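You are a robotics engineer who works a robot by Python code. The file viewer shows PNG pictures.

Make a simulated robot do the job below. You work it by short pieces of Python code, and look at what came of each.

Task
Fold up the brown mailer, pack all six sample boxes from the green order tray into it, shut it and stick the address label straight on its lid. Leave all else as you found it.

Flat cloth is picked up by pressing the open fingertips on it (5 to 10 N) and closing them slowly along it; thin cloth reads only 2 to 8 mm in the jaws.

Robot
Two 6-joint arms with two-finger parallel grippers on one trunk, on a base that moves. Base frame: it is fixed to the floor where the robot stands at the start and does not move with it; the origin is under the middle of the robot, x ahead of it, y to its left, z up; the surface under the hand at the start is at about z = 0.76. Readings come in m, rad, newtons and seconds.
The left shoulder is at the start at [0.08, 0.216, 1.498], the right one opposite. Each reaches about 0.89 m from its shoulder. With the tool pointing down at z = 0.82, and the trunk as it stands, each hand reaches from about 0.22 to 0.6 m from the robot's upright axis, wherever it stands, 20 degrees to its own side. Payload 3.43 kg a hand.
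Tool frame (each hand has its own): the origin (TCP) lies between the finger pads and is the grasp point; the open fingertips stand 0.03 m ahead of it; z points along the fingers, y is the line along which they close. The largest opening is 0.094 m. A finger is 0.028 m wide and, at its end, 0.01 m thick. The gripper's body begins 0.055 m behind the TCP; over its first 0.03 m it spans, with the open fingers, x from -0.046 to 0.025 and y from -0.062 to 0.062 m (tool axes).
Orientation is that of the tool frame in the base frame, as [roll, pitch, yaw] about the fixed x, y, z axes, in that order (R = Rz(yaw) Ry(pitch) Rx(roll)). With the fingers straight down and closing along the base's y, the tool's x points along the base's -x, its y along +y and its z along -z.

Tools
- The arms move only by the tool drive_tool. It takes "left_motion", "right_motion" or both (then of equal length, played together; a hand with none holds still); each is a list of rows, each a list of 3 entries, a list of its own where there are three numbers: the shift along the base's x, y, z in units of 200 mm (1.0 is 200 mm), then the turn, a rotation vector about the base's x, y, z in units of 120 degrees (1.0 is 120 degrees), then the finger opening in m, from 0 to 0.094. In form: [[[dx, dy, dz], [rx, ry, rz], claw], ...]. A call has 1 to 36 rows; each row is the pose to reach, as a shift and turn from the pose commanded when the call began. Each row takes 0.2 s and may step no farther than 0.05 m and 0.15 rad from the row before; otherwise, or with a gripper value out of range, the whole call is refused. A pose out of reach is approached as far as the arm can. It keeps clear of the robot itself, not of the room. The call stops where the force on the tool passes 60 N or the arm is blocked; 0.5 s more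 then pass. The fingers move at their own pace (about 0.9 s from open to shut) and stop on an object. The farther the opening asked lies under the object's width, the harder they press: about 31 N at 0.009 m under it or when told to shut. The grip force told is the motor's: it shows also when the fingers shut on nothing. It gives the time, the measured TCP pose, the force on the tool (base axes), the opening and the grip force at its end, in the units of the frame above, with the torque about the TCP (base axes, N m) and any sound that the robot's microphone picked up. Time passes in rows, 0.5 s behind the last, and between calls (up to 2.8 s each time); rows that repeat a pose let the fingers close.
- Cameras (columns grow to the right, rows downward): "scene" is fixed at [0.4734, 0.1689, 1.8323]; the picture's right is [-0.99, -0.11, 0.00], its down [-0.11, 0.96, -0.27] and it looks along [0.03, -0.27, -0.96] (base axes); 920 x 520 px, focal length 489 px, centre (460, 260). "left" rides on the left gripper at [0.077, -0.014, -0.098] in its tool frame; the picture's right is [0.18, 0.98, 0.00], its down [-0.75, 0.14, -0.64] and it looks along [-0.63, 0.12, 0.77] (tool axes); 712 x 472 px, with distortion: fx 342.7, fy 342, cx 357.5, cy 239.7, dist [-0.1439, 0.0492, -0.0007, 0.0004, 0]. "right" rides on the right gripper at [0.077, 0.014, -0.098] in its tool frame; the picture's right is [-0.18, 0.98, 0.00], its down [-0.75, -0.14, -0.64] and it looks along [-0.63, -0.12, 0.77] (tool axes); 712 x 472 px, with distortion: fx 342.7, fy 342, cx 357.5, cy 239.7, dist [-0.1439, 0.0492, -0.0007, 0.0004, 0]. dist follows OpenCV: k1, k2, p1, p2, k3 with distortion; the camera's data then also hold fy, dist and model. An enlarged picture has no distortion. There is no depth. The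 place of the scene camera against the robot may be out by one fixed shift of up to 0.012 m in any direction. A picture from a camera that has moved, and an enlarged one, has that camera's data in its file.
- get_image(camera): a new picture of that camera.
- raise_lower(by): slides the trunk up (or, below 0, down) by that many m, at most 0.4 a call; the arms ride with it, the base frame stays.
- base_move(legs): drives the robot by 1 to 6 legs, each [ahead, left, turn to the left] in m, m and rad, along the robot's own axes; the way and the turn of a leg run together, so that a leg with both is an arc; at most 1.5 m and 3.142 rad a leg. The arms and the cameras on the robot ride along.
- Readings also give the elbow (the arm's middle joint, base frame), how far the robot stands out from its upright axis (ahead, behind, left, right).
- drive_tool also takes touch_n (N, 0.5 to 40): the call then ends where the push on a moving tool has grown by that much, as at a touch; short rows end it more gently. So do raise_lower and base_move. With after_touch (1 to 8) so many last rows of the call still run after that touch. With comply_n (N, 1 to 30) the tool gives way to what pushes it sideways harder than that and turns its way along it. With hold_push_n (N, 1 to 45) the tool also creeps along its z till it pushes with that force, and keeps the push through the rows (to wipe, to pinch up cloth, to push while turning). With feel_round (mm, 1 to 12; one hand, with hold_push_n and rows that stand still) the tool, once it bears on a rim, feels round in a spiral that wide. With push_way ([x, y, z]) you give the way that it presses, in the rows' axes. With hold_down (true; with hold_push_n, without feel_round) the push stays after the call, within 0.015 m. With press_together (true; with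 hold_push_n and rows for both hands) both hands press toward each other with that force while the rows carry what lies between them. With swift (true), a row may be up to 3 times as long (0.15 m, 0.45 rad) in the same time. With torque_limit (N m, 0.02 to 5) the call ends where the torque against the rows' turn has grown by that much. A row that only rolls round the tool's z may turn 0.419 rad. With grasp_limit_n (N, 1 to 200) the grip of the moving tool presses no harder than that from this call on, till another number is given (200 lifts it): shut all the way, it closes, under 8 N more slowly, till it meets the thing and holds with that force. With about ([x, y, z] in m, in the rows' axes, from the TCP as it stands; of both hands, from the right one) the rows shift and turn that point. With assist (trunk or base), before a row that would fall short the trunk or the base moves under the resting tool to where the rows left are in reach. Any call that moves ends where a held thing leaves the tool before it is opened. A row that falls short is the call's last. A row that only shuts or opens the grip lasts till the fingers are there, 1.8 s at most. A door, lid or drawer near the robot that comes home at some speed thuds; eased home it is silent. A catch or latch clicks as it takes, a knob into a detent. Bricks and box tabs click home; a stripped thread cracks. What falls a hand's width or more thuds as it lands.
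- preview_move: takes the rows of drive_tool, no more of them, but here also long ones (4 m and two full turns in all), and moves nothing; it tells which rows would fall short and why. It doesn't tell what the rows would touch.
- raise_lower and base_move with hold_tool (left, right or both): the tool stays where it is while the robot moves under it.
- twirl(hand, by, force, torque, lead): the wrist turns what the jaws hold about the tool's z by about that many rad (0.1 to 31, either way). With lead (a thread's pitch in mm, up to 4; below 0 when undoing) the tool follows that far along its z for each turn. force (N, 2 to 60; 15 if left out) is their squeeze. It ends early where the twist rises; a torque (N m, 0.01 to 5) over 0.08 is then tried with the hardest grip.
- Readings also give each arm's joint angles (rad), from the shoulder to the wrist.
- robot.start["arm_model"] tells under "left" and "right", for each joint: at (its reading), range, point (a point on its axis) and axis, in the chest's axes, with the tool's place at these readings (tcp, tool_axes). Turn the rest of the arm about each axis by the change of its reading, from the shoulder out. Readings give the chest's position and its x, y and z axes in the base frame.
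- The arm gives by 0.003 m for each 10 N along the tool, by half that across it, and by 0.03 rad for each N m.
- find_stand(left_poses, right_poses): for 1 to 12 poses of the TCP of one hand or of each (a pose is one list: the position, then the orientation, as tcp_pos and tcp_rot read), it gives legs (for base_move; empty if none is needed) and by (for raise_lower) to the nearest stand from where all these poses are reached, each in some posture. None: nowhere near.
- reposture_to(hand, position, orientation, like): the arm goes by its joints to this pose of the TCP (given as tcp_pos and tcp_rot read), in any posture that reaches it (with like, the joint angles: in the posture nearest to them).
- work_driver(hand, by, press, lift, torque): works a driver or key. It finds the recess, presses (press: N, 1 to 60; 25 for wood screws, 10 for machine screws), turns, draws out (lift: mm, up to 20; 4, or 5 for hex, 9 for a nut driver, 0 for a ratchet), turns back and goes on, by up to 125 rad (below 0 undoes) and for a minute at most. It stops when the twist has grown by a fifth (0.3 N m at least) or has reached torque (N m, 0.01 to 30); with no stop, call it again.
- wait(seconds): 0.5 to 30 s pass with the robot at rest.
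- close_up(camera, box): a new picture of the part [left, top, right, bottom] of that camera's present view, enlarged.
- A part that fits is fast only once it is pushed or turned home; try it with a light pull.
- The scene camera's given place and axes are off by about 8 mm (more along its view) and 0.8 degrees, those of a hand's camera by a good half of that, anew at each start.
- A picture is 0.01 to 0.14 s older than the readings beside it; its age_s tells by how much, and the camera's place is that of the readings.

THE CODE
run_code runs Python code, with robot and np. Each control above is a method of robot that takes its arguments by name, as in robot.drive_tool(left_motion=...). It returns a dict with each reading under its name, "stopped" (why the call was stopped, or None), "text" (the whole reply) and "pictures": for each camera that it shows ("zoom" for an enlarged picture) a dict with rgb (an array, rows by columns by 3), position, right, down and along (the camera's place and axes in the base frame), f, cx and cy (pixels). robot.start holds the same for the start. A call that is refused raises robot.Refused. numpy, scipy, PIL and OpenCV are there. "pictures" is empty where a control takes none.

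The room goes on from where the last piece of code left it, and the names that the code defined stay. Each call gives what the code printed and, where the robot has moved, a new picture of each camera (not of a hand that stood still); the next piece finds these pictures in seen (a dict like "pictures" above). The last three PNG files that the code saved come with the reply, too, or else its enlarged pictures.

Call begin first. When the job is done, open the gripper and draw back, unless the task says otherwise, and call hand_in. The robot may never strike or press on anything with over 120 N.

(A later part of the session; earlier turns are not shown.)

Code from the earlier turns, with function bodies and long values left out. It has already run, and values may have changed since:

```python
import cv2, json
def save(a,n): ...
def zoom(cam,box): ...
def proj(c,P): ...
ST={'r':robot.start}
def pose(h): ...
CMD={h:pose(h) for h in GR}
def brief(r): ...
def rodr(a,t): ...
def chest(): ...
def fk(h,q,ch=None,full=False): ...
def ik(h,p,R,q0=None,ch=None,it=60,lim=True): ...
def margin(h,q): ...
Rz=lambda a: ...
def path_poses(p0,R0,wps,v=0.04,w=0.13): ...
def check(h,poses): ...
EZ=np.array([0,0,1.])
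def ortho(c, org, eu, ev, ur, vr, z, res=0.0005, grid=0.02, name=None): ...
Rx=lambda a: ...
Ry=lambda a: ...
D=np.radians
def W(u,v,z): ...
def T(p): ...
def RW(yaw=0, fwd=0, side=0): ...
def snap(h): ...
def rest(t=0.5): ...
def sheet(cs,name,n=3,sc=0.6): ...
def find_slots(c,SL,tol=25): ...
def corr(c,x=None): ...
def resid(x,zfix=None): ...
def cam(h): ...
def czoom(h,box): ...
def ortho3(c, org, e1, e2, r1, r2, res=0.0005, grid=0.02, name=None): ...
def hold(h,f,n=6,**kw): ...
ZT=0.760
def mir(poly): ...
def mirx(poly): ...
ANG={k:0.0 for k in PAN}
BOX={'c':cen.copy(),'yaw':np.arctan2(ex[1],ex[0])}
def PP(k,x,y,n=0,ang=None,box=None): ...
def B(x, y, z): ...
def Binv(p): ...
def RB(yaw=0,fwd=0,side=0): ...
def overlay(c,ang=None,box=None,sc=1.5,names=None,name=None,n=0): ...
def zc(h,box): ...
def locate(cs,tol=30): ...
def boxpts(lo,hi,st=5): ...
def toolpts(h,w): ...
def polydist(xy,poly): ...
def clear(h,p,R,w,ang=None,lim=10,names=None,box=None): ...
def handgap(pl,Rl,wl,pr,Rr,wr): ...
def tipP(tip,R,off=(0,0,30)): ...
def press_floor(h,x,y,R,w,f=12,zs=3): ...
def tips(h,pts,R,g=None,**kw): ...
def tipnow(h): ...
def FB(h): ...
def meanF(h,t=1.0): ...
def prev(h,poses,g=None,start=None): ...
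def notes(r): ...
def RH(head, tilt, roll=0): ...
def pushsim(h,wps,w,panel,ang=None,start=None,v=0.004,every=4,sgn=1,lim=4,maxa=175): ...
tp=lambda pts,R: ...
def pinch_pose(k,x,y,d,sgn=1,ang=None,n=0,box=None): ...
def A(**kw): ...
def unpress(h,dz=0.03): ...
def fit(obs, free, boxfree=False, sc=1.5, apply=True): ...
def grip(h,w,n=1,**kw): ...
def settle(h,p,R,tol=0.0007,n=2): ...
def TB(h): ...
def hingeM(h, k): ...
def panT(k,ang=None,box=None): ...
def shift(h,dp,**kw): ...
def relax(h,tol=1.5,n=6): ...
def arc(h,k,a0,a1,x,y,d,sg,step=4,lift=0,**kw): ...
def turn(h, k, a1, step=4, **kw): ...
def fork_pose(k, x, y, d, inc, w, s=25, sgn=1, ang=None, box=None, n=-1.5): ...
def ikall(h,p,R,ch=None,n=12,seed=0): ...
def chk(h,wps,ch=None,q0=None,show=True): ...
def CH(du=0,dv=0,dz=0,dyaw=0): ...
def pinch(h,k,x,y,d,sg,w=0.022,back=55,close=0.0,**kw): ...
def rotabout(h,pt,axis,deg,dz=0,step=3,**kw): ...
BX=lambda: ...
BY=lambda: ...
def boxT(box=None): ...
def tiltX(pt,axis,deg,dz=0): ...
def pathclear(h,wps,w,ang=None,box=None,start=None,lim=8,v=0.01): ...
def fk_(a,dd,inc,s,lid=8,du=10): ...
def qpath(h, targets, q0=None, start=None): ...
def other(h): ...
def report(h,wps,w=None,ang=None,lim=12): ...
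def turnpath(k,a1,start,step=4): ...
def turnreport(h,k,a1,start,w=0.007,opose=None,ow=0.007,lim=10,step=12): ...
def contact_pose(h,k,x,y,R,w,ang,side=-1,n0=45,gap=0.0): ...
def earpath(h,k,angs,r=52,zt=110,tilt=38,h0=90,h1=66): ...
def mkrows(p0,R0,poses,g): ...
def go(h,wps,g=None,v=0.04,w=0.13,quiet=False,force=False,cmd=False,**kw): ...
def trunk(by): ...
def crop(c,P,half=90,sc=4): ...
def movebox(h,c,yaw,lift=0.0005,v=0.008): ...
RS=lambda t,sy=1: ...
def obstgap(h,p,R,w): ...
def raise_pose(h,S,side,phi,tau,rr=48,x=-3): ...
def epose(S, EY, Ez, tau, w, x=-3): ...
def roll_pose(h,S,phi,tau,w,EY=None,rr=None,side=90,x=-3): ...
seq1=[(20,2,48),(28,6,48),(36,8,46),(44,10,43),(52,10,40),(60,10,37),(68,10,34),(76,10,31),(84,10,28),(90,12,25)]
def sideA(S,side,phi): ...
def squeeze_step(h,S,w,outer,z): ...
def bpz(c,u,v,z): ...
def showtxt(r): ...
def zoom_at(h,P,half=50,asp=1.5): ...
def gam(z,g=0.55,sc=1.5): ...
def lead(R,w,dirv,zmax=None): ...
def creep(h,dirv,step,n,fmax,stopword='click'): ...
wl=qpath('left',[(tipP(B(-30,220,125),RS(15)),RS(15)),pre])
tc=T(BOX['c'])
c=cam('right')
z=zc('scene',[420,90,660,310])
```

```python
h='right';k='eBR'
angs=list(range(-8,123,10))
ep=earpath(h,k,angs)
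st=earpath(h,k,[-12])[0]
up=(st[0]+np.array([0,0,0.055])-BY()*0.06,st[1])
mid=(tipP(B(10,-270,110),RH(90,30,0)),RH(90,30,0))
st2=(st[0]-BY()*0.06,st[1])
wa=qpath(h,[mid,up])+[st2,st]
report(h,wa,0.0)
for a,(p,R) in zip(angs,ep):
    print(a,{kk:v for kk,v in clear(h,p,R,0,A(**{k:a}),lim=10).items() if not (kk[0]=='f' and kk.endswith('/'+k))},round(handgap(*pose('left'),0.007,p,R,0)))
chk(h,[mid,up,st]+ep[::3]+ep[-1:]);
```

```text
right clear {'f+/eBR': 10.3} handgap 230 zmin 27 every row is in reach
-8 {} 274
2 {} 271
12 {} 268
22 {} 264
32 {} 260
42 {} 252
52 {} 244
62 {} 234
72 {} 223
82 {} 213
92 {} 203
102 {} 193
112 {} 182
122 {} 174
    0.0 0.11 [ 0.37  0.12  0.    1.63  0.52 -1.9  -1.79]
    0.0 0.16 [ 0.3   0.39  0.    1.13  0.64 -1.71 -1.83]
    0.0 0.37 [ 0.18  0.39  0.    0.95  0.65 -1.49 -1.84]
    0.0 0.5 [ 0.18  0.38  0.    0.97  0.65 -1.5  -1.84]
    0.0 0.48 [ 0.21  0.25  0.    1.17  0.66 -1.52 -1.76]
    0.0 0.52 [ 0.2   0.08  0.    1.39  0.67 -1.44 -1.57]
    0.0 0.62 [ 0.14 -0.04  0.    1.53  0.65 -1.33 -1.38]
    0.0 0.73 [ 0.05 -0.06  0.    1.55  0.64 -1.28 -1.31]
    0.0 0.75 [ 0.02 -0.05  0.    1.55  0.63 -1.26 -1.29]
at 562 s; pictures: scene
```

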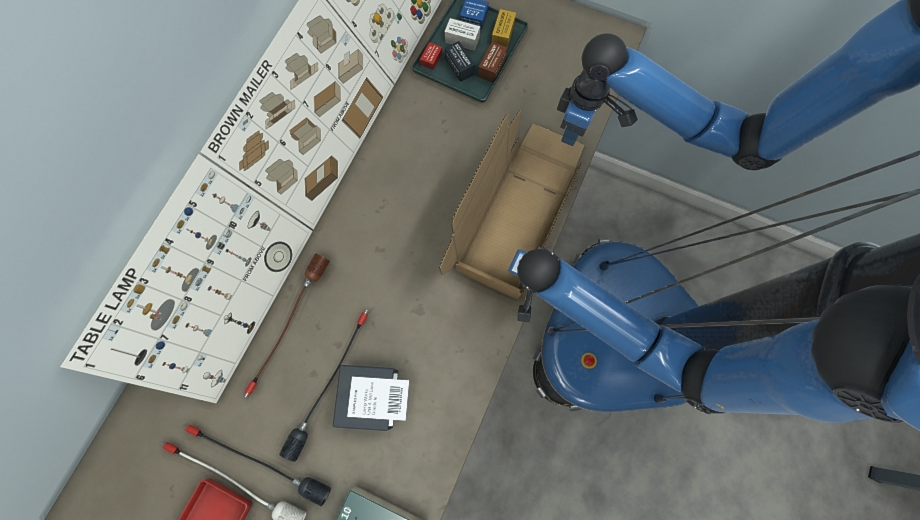

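```python
go(h,wa[:-1],quiet=True);go(h,[st],v=0.02,quiet=True);settle(h,*st);rest(0.5)
print(FB(h).round(1),tipnow(h).round(1),T(ST['r']['right_elbow']))
c=cam('right');overlay(c,name='o1.png')
```

```text
[ 0.4 -0.2 -0.1] [ 102.9 -181.5   34.9] [ 0.2504 -0.3423  1.0875]
at 572 s; pictures: scene, right, o1.png
```

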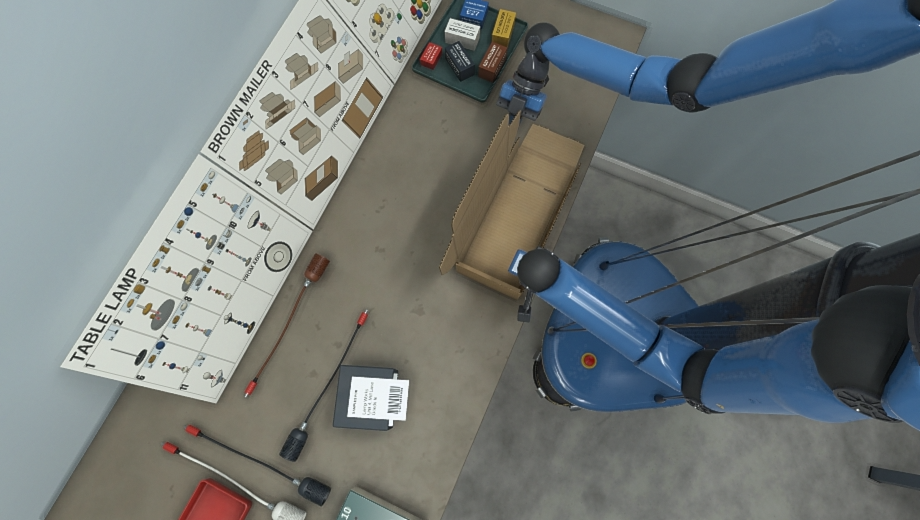

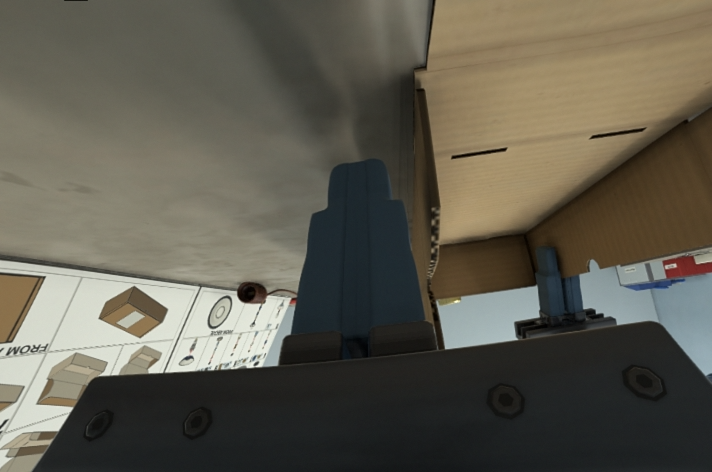

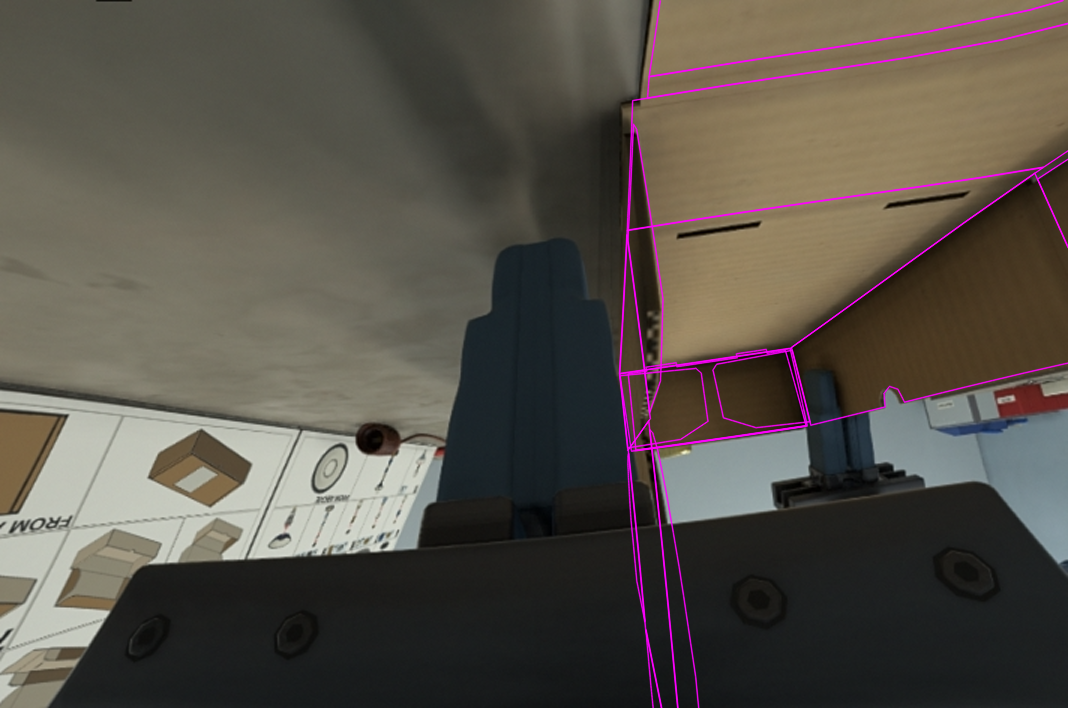

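```python
r=go(h,ep[:7],v=0.006,cmd=True,quiet=True);rest(0.5);print(FB(h).round(1),FB('left').round(1))
r=go(h,ep[7:],v=0.006,cmd=True,quiet=True);rest(1.5);print(FB(h).round(1),FB('left').round(1))
c=cam('right');overlay(c,A(eBR=122),name='o1.png')
go(h,earpath(h,k,[110,95,80,65,55]),v=0.01,cmd=True,quiet=True);rest(0.8)
ANG[k]=88
c=cam('right');overlay(c,name='o2.png');z=zc('scene',[440,90,640,250]);overlay(z,name='o3.png')
```

```text
[ 1.4 -0.4 -1.3] [-0.7  0.9  3.4]
[-0.2 -0.8 -0.1] [0.5 0.4 3.1]
at 584 s; pictures: scene, right, o1.png, o2.png, o3.png
```

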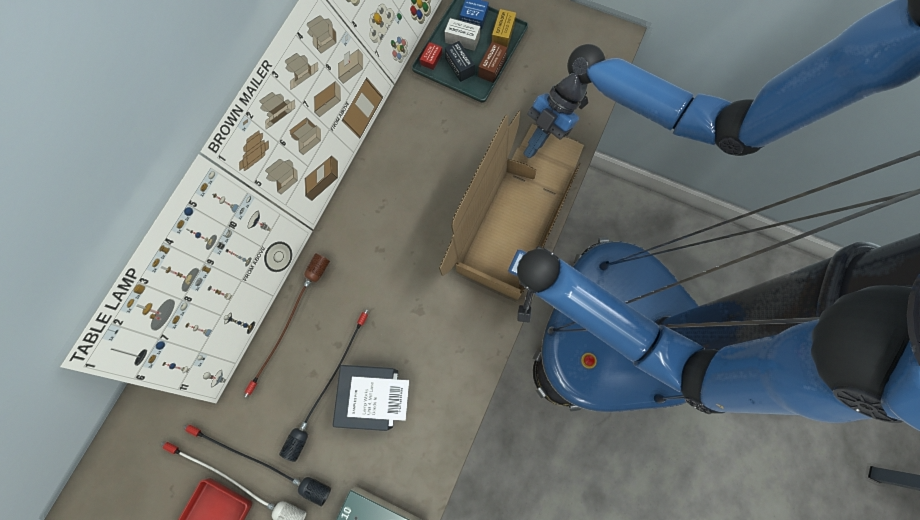

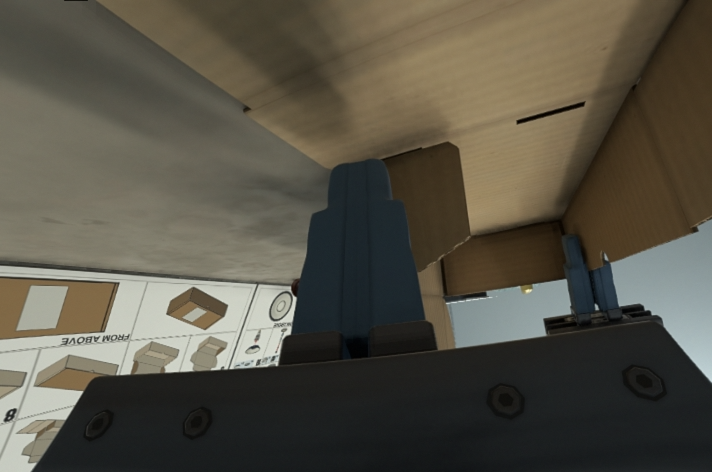

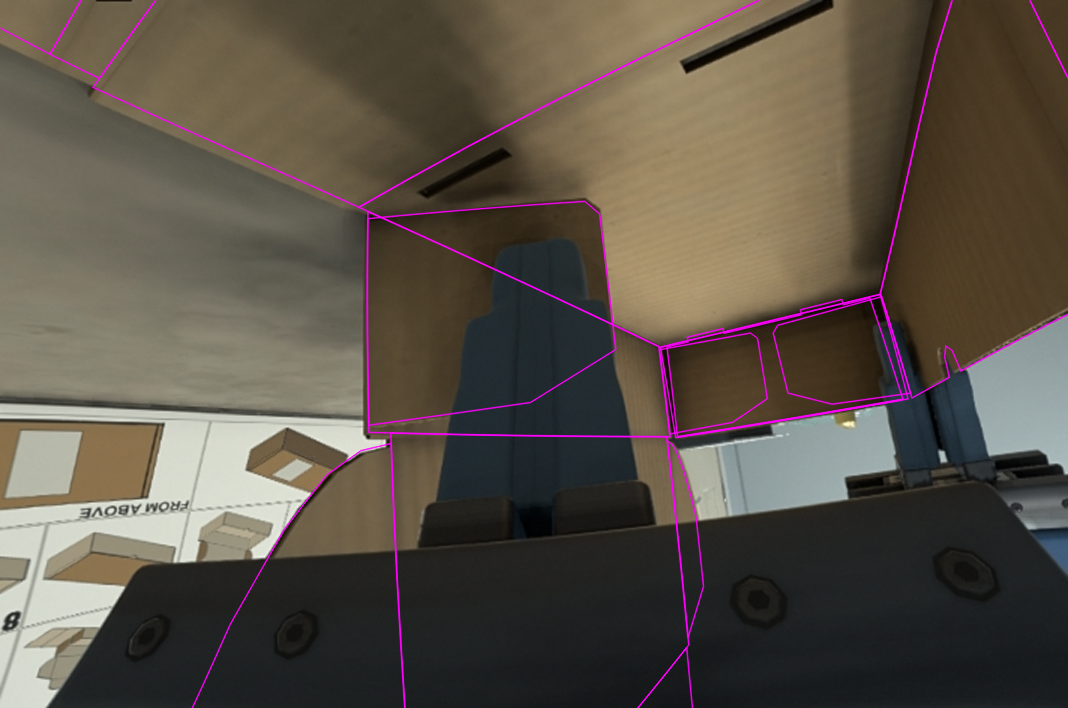

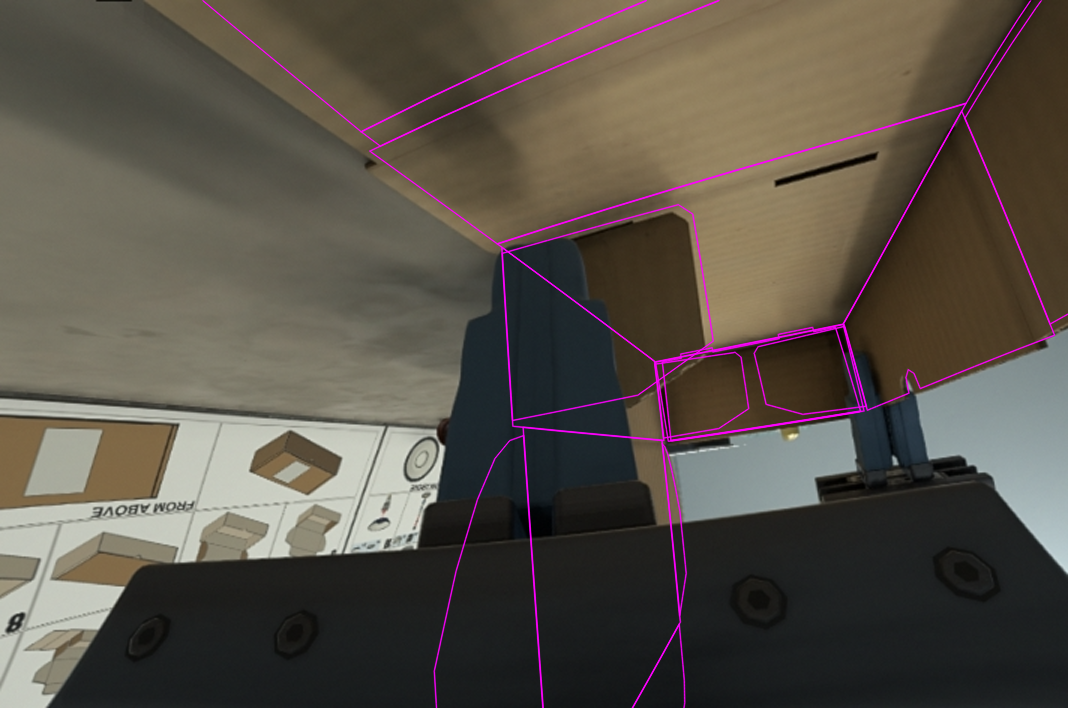

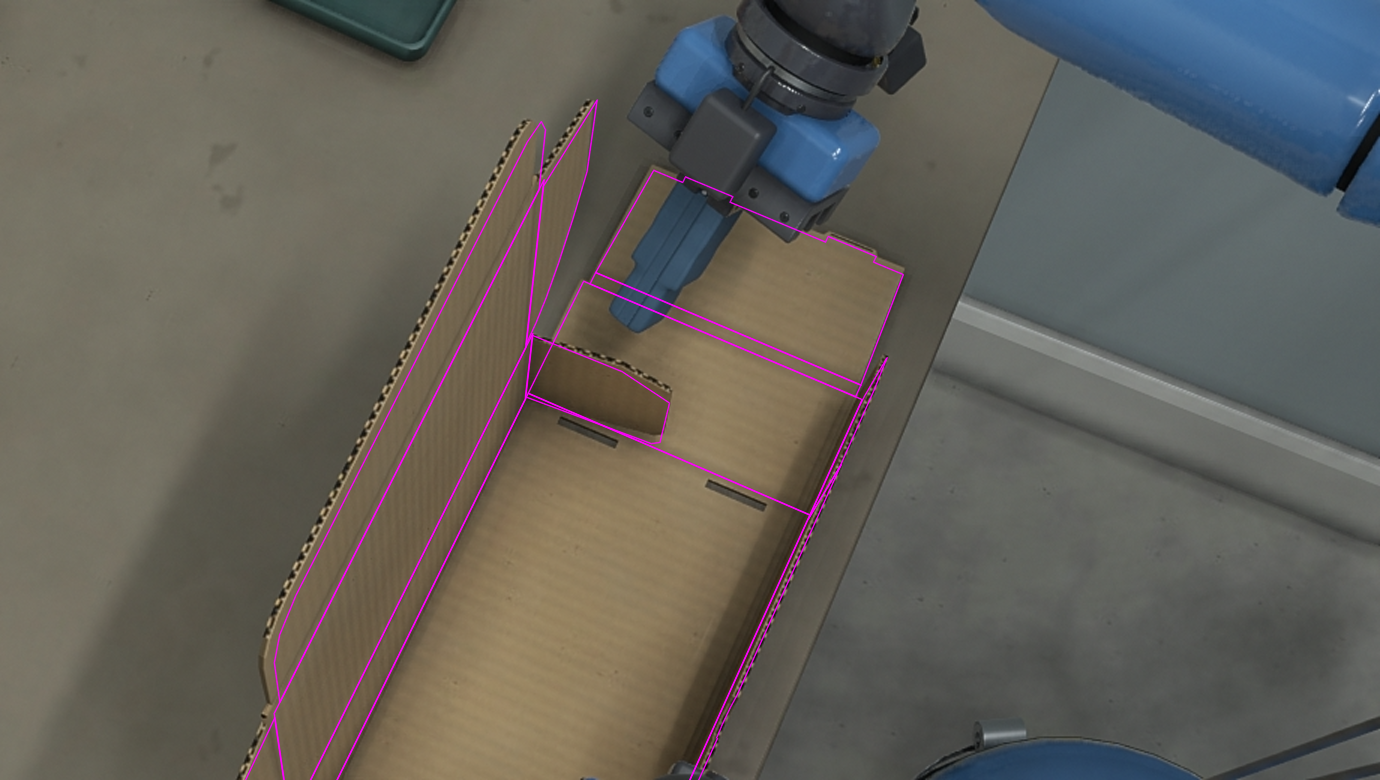

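```python
ANG['eBR']=86
k='eFR'
kw=dict(h0=88,h1=84,tilt=28)
ep=earpath(h,k,angs,**kw);st=earpath(h,k,[-12],**kw)[0]
p,R=pose(h)
st2=(st[0]-BY()*0.055,st[1])
wa=[(p-BY()*0.05+EZ*0.02,R),(st2[0]+BX()*0.06+EZ*0.02-BY()*0.01,st[1]),st2,st]
report(h,wa,0.0)
for a,(p,R) in zip(angs,ep):
    print(a,{kk:v for kk,v in clear(h,p,R,0,A(**{k:a}),lim=10).items() if not (kk[0]=='f' and kk.endswith('/'+k))},round(handgap(*pose('left'),0.007,p,R,0)))
chk(h,wa+ep[::3]+ep[-1:]);print(prev(h,wa+ep))
```

```text
right clear {'f-/eFR': 11.1} handgap 232 zmin 29 every row is in reach
-8 {} 233
2 {} 236
12 {} 237
22 {} 237
32 {} 236
42 {} 233
52 {} 229
62 {} 222
72 {} 215
82 {} 206
92 {} 198
102 {} 189
112 {} 181
122 {} 171
    0.0 0.45 [ 0.32  0.09  0.    1.45  0.66 -1.55 -1.61]
    0.0 0.26 [ 0.34 -0.05  0.    1.67  0.47 -1.75 -1.81]
    0.0 0.28 [ 0.38 -0.21  0.    1.76  0.46 -1.71 -1.88]
    0.0 0.35 [ 0.18 -0.25  0.    1.79  0.48 -1.61 -1.7 ]
    0.0 0.39 [ 0.19 -0.23  0.    1.78  0.48 -1.62 -1.7 ]
    0.0 0.39 [ 0.19 -0.17  0.    1.73  0.48 -1.62 -1.69]
    0.0 0.42 [ 0.15 -0.11  0.    1.67  0.49 -1.59 -1.62]
    0.0 0.47 [ 0.07 -0.07  0.    1.64  0.49 -1.54 -1.53]
    0.0 0.5 [-0.01 -0.06  0.    1.62  0.49 -1.51 -1.46]
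    0.0 0.51 [-0.04 -0.06  0.    1.63  0.48 -1.49 -1.44]
every row is in reach
at 584 s; pictures: scene
```

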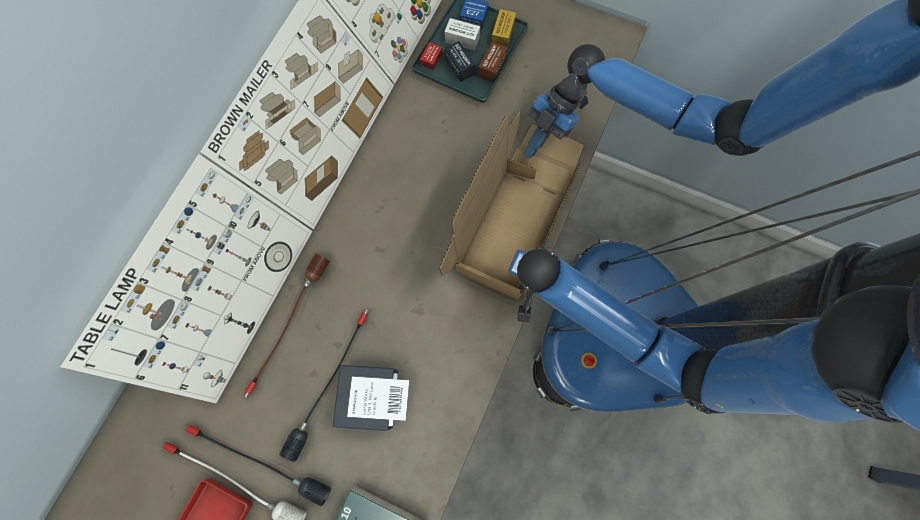

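```python
go(h,wa[:-1],quiet=True);go(h,[st],v=0.02,quiet=True);settle(h,*st);rest(0.5)
print(FB(h).round(1),tipnow(h).round(1))
c=cam('right');overlay(c,name='o1.png')
if np.linalg.norm(FB(h))<1.5:
    r=go(h,ep[:7],v=0.006,cmd=True,quiet=True);rest(0.5);print(FB(h).round(1),FB('left').round(1))
    r=go(h,ep[7:],v=0.006,cmd=True,quiet=True);rest(1.5);print(FB(h).round(1),FB('left').round(1))
    go(h,earpath(h,k,[110,95,80,65,55],**kw),v=0.01,cmd=True,quiet=True);rest(0.8)
    ANG[k]=87
    c=cam('right');overlay(c,name='o2.png');z=zc('scene',[440,90,640,250]);overlay(z,name='o3.png')
```

```text
[0.4 0.2 0.4] [-101.6 -182.2   34.2]
[-1.  -0.2  0.5] [1.9 0.4 3. ]
[-0.2 -1.1  0. ] [0.6 0.8 3.6]
at 600 s; pictures: scene, right, o1.png, o2.png, o3.png
```

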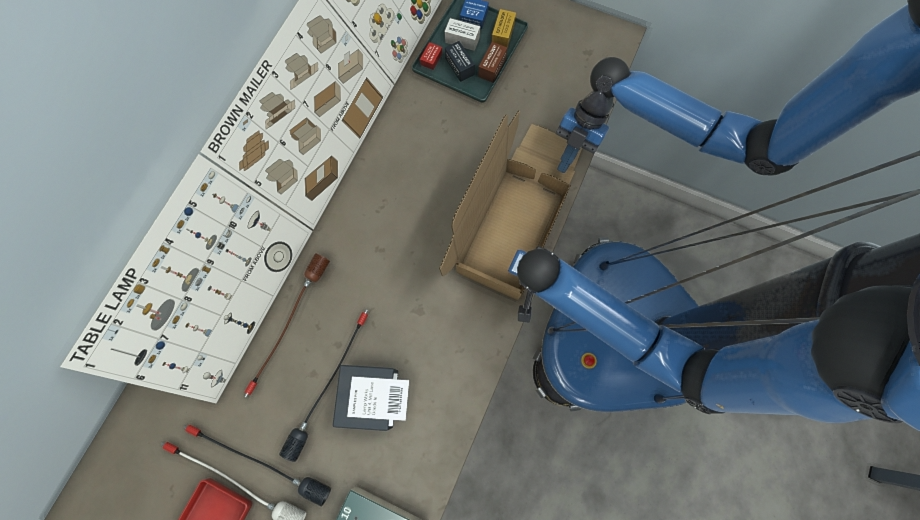

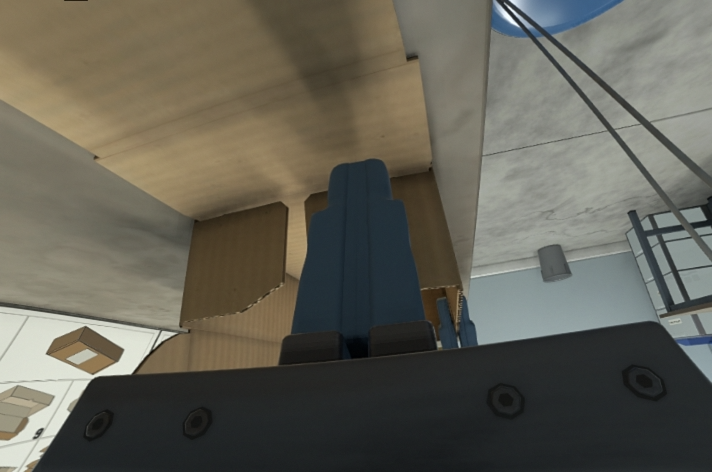

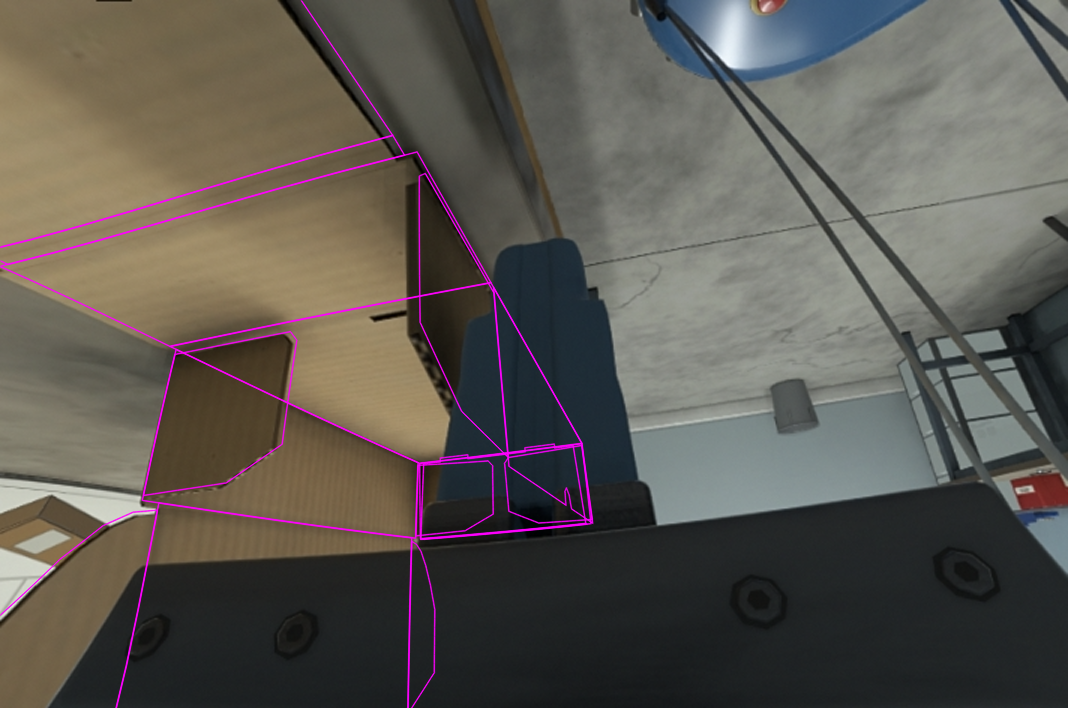

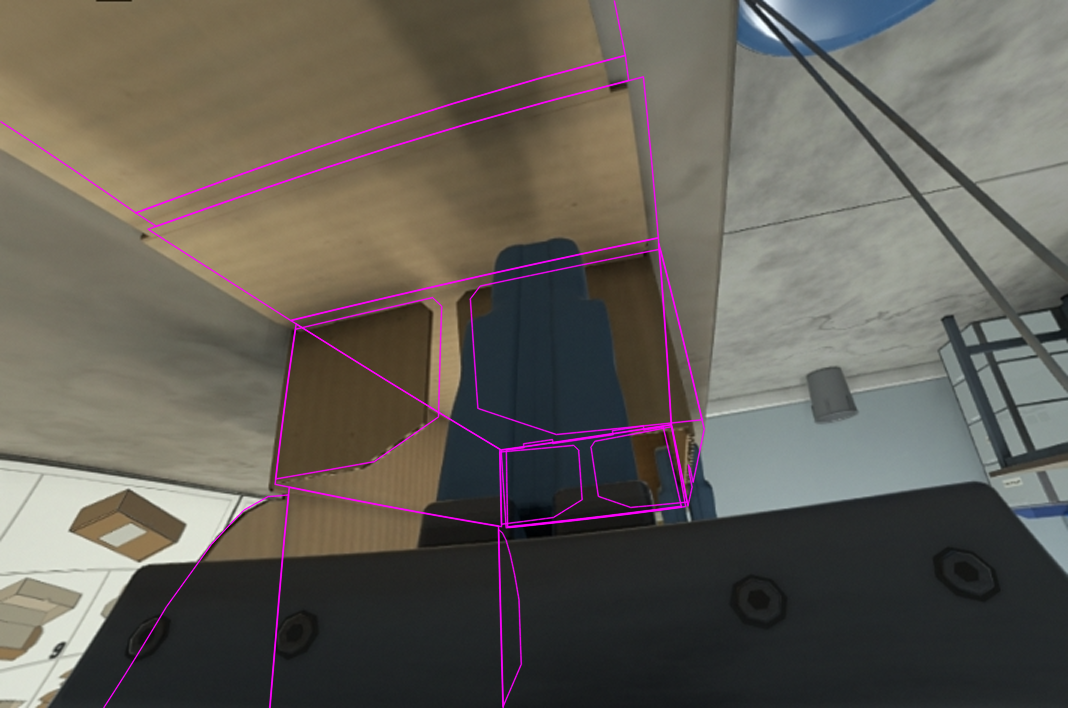

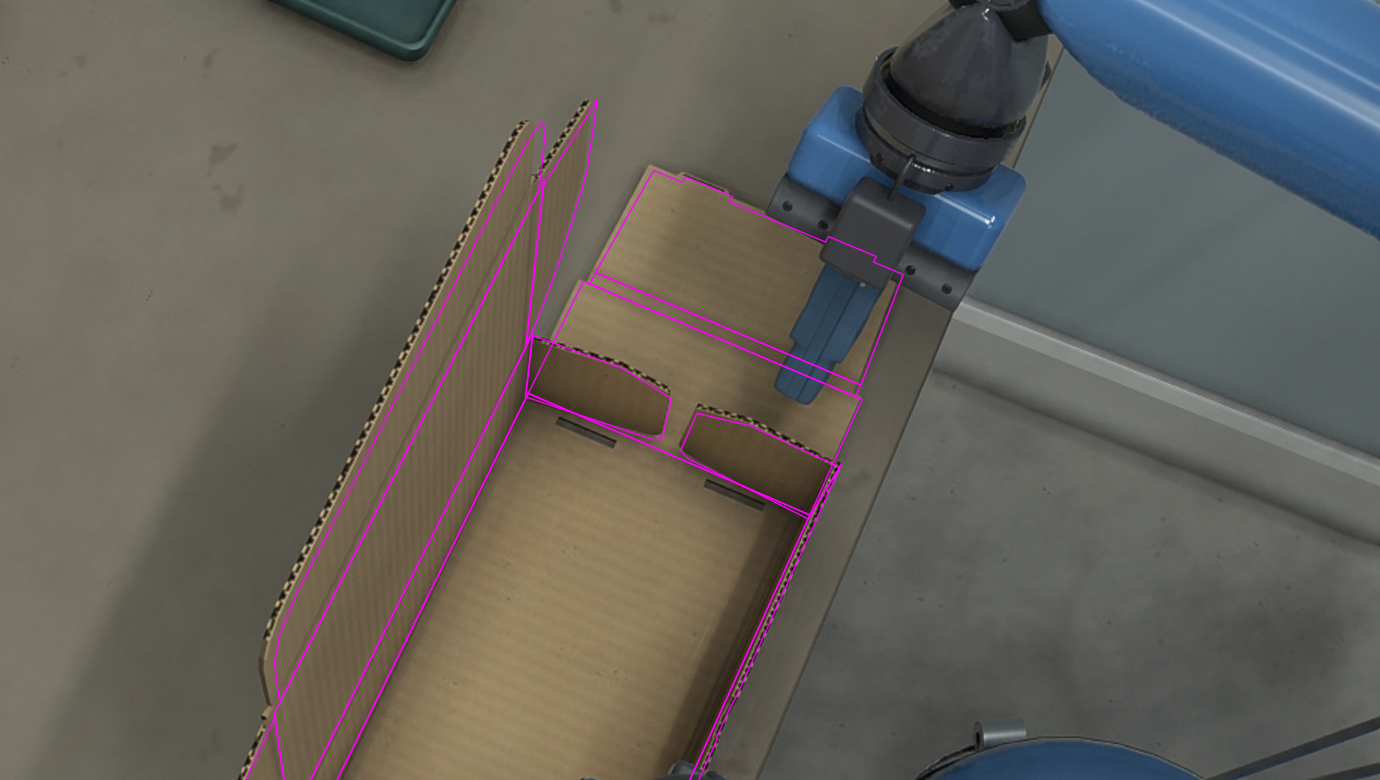

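```python
ANG['eFR']=86
S='R';sy=-1
R48=RS(48,sy)
p,R=pose(h)
t1=(p-BY()*0.06+EZ*0.05,R)
t2=(tipP(B(-3,-305,70),RS(40,sy)),RS(40,sy))
t3=(tipP(B(-3,-305,12),R48),R48)
wa=qpath(h,[t1,t2])+[t3]
report(h,wa,0.0)
res=chk(h,[t1,t2,t3])
seqp=[raise_pose(h,S,*s) for s in seq1[:6]]
chk(h,seqp,q0=res[-1][2]) if False else None
for s,(p,R) in zip(seq1,seqp):
    print(s,Binv(p+R[:,2]*0.03).round(1),{kk:v for kk,v in clear(h,p,R,0,sideA(S,s[0],0),lim=8).items()})
print(Binv(t3[0]-t3[1][:,2]*0.205),T(t3[0]-t3[1][:,2]*0.205))
```

```text
right clear {'f+/table': 12.0, 'f-/table': 4.6} handgap 242 zmin 5 every row is in reach
    0.0 0.2 [ 0.33 -0.08  0.    1.79  0.5  -1.81 -1.7 ]
    0.0 0.13 [ 0.53  0.18  0.    1.35  0.62 -1.87 -0.44]
    0.0 0.21 [ 0.58  0.31  0.    0.91  0.68 -1.71 -0.65]
(20, 2, 48) [  -3.  -260.2   28.6] {'f+/inR': -2.5, 'f-/inR': 7.3}
(28, 6, 48) [  -3.  -252.    52.6] {'f+/inR': -7.4, 'f-/inR': 2.6}
(36, 8, 46) [  -3.  -241.2   71.3] {'f+/inR': -5.4, 'f-/inR': 0.3}
(44, 10, 43) [  -3.  -229.1   86.4] {'f+/inR': -3.4, 'f-/inR': -0.4}
(52, 10, 40) [  -3.  -216.3   98.3] {'f+/inR': -3.8, 'f-/inR': 0.2}
(60, 10, 37) [  -3.  -201.9  108.2] {'f+/inR': -4.9, 'f-/inR': 0.0}
[  -3.     -479.639   169.2457] [ 0.4367 -0.5466  0.9292]
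at 600 s; pictures: scene
```

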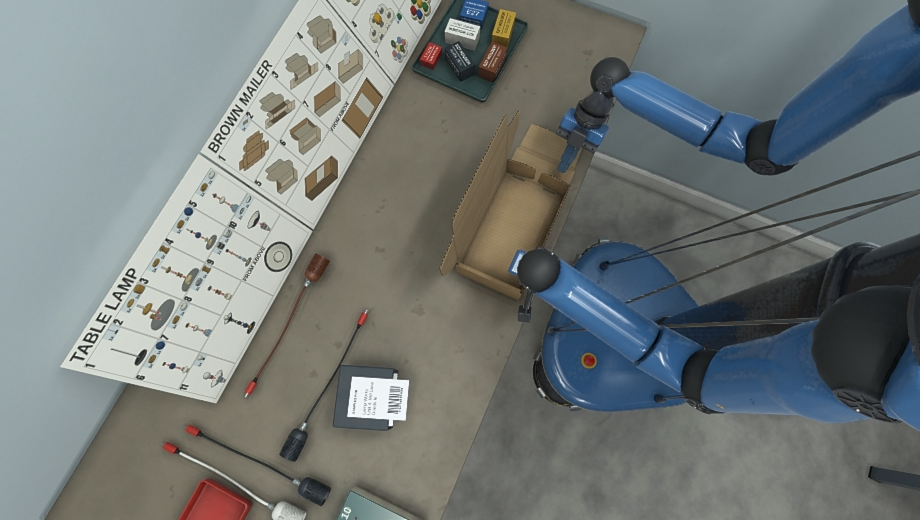

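```python
go(h,wa[:-1],quiet=True);go(h,[(t3[0]+EZ*0.01,t3[1])],v=0.02,quiet=True);go(h,[t3],v=0.005,quiet=True);settle(h,*t3);rest(0.5)
print(FB(h).round(1),tipnow(h).round(1))
PL0=CMD['left']
piv=B(0,140,0)
rotabout('left',piv,BX(),-6.5,dz=0.001,w=0.04)
bx=dict(BOX);
c=cam('right');save(cv2.resize(c['rgb'],None,fx=1.5,fy=1.5),'o1.png')
Q=rodr(BX(),D(-6.5))
im=cv2.resize(c['rgb'],None,fx=1.5,fy=1.5)
for x,y in [(-68,-279),(68,-279),(0,-279),(-52,-282.5),(52,-282.5)]:
    uv=proj(c,piv+Q@(B(x,y,1.5)-piv)+EZ*0.001)[0]*1.5;cv2.circle(im,tuple(uv.astype(int)),4,(255,0,255),1)
save(im,'o1.png');print(Binv(piv+Q@(B(0,-279,1.5)-piv)))
```

```text
[ 0.1 -0.3  0.1] [  -4.2 -304.7   11.5]
F [0.1 0.4 0.1] T [ 0.11 -0.06  0.03]
[  -0.     -276.1368   48.9225]
at 609 s; pictures: scene, right, left, o1.png
```

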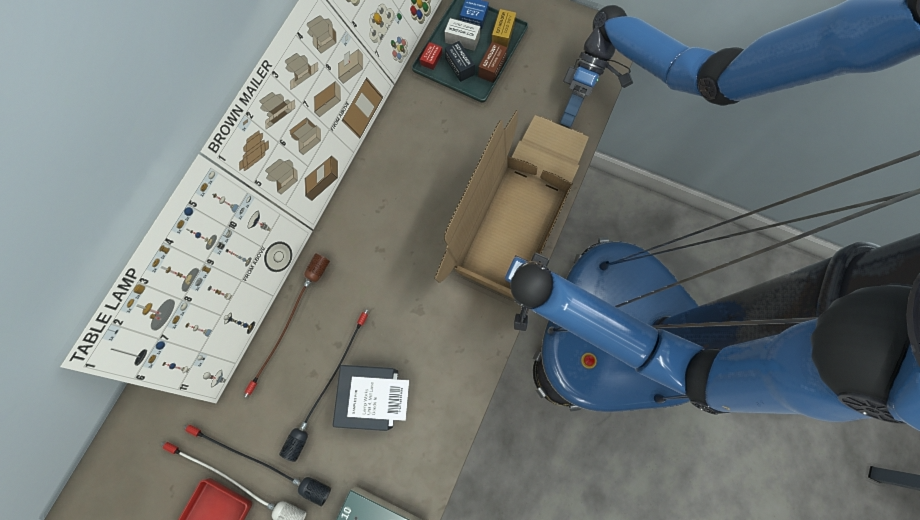

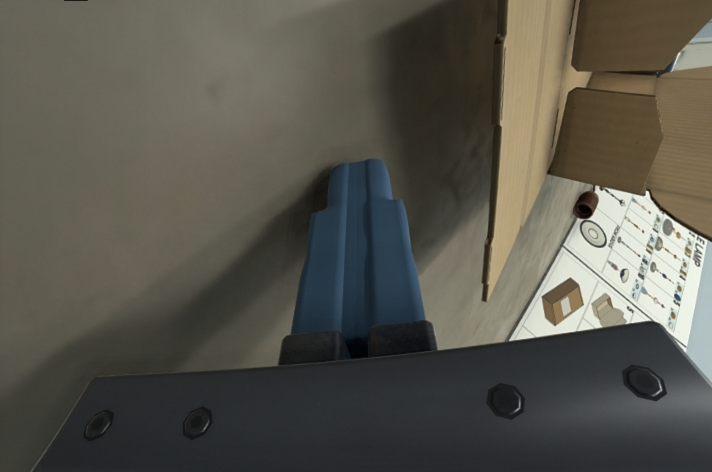

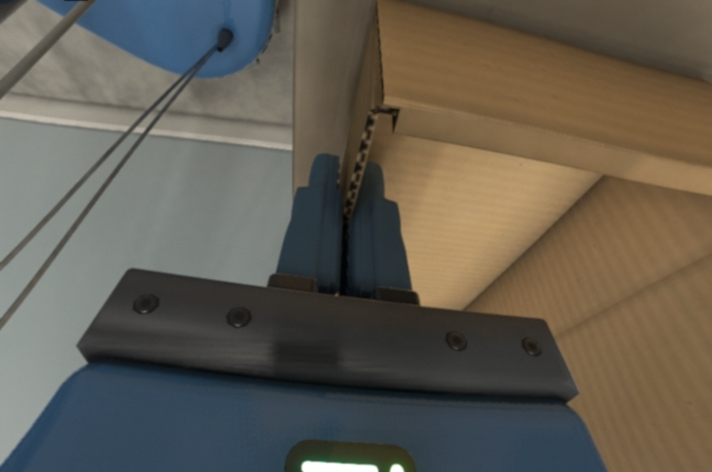

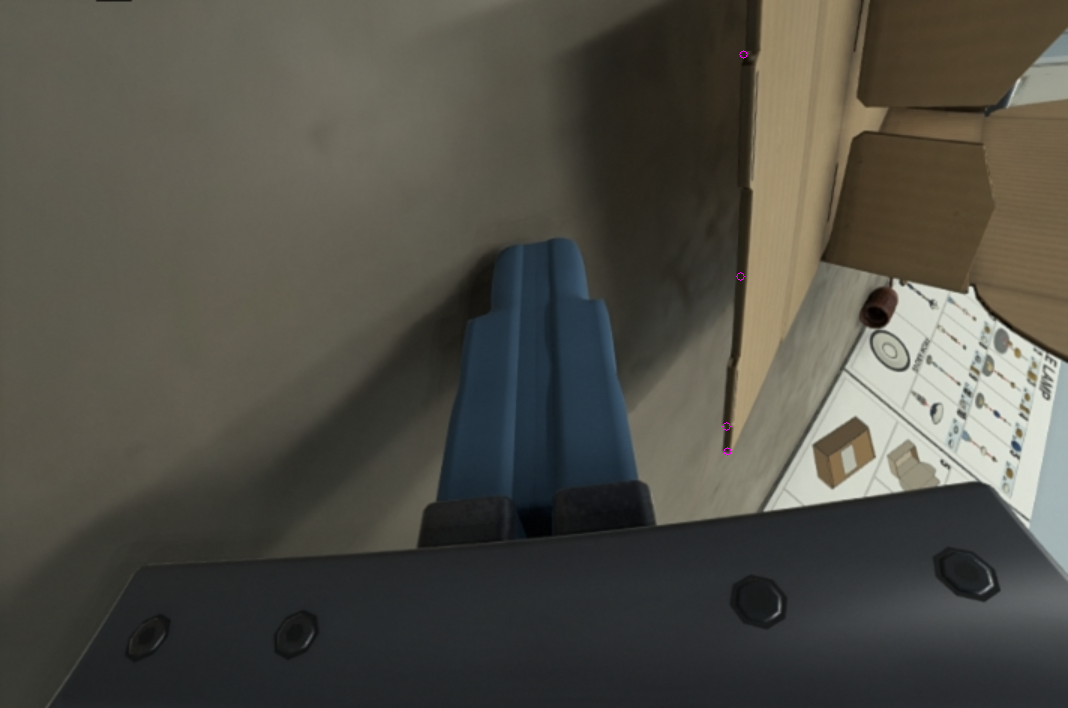

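```python
go(h,[(tipP(B(-3,-269,12),R48),R48)],v=0.01,quiet=True);rest(0.5);print(FB(h).round(1),tipnow(h).round(1))
rotabout('left',piv+EZ*0.001,BX(),6.5,dz=-0.001,w=0.03)
print(Binv(CMD['left'][0]),Binv(PL0[0]),FB(h).round(1))
c=cam('right');overlay(c,sideA(S,14,2),name='o1.png')
for s in seq1[:6]:
    go(h,[raise_pose(h,S,*s)],v=0.006,cmd=True,quiet=True);rest(0.5);print(s,FB(h).round(1),FB('left').round(1),tipnow(h).round(1))
    if np.linalg.norm(FB(h))>8: break
c=cam('right');overlay(c,sideA(S,s[0],s[1]),name='o2.png');z=zc('scene',[440,90,640,250]);overlay(z,sideA(S,s[0],s[1]),name='o3.png')
```

```text
[ 0.  -0.1  0.1] [  -0.1 -268.7   12.9]
F [-0.4  0.6  0.5] T [-0.21 -0.07 -0.01]
[-76.034   78.9129  61.3   ] [-76.034   78.9129  61.3   ] [ 0.1 -0.6 -0.3]
(20, 2, 48) [-0.3 -0.8 -0.7] [-0.7  1.1  0.3] [  -3.4 -260.6   27.9]
(28, 6, 48) [-0.2  0.4 -1. ] [-0.  -0.1  1. ] [  -2.8 -252.4   51.5]
(36, 8, 46) [-0.1 -0.5 -0.9] [0.2 0.3 1.8] [  -2.3 -241.2   70.9]
(44, 10, 43) [ 0.   0.  -1.3] [0.4 0.5 1.7] [  -2.7 -227.1   86.8]
(52, 10, 40) [-0.2 -0.4 -1.1] [-0.   0.4  1.6] [  -3.7 -215.6   98.7]
(60, 10, 37) [ 0.3 -0.7 -1.2] [0.5 0.9 1.4] [  -3.2 -202.7  107.7]
at 623 s; pictures: scene, right, left, o1.png, o2.png, o3.png
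```

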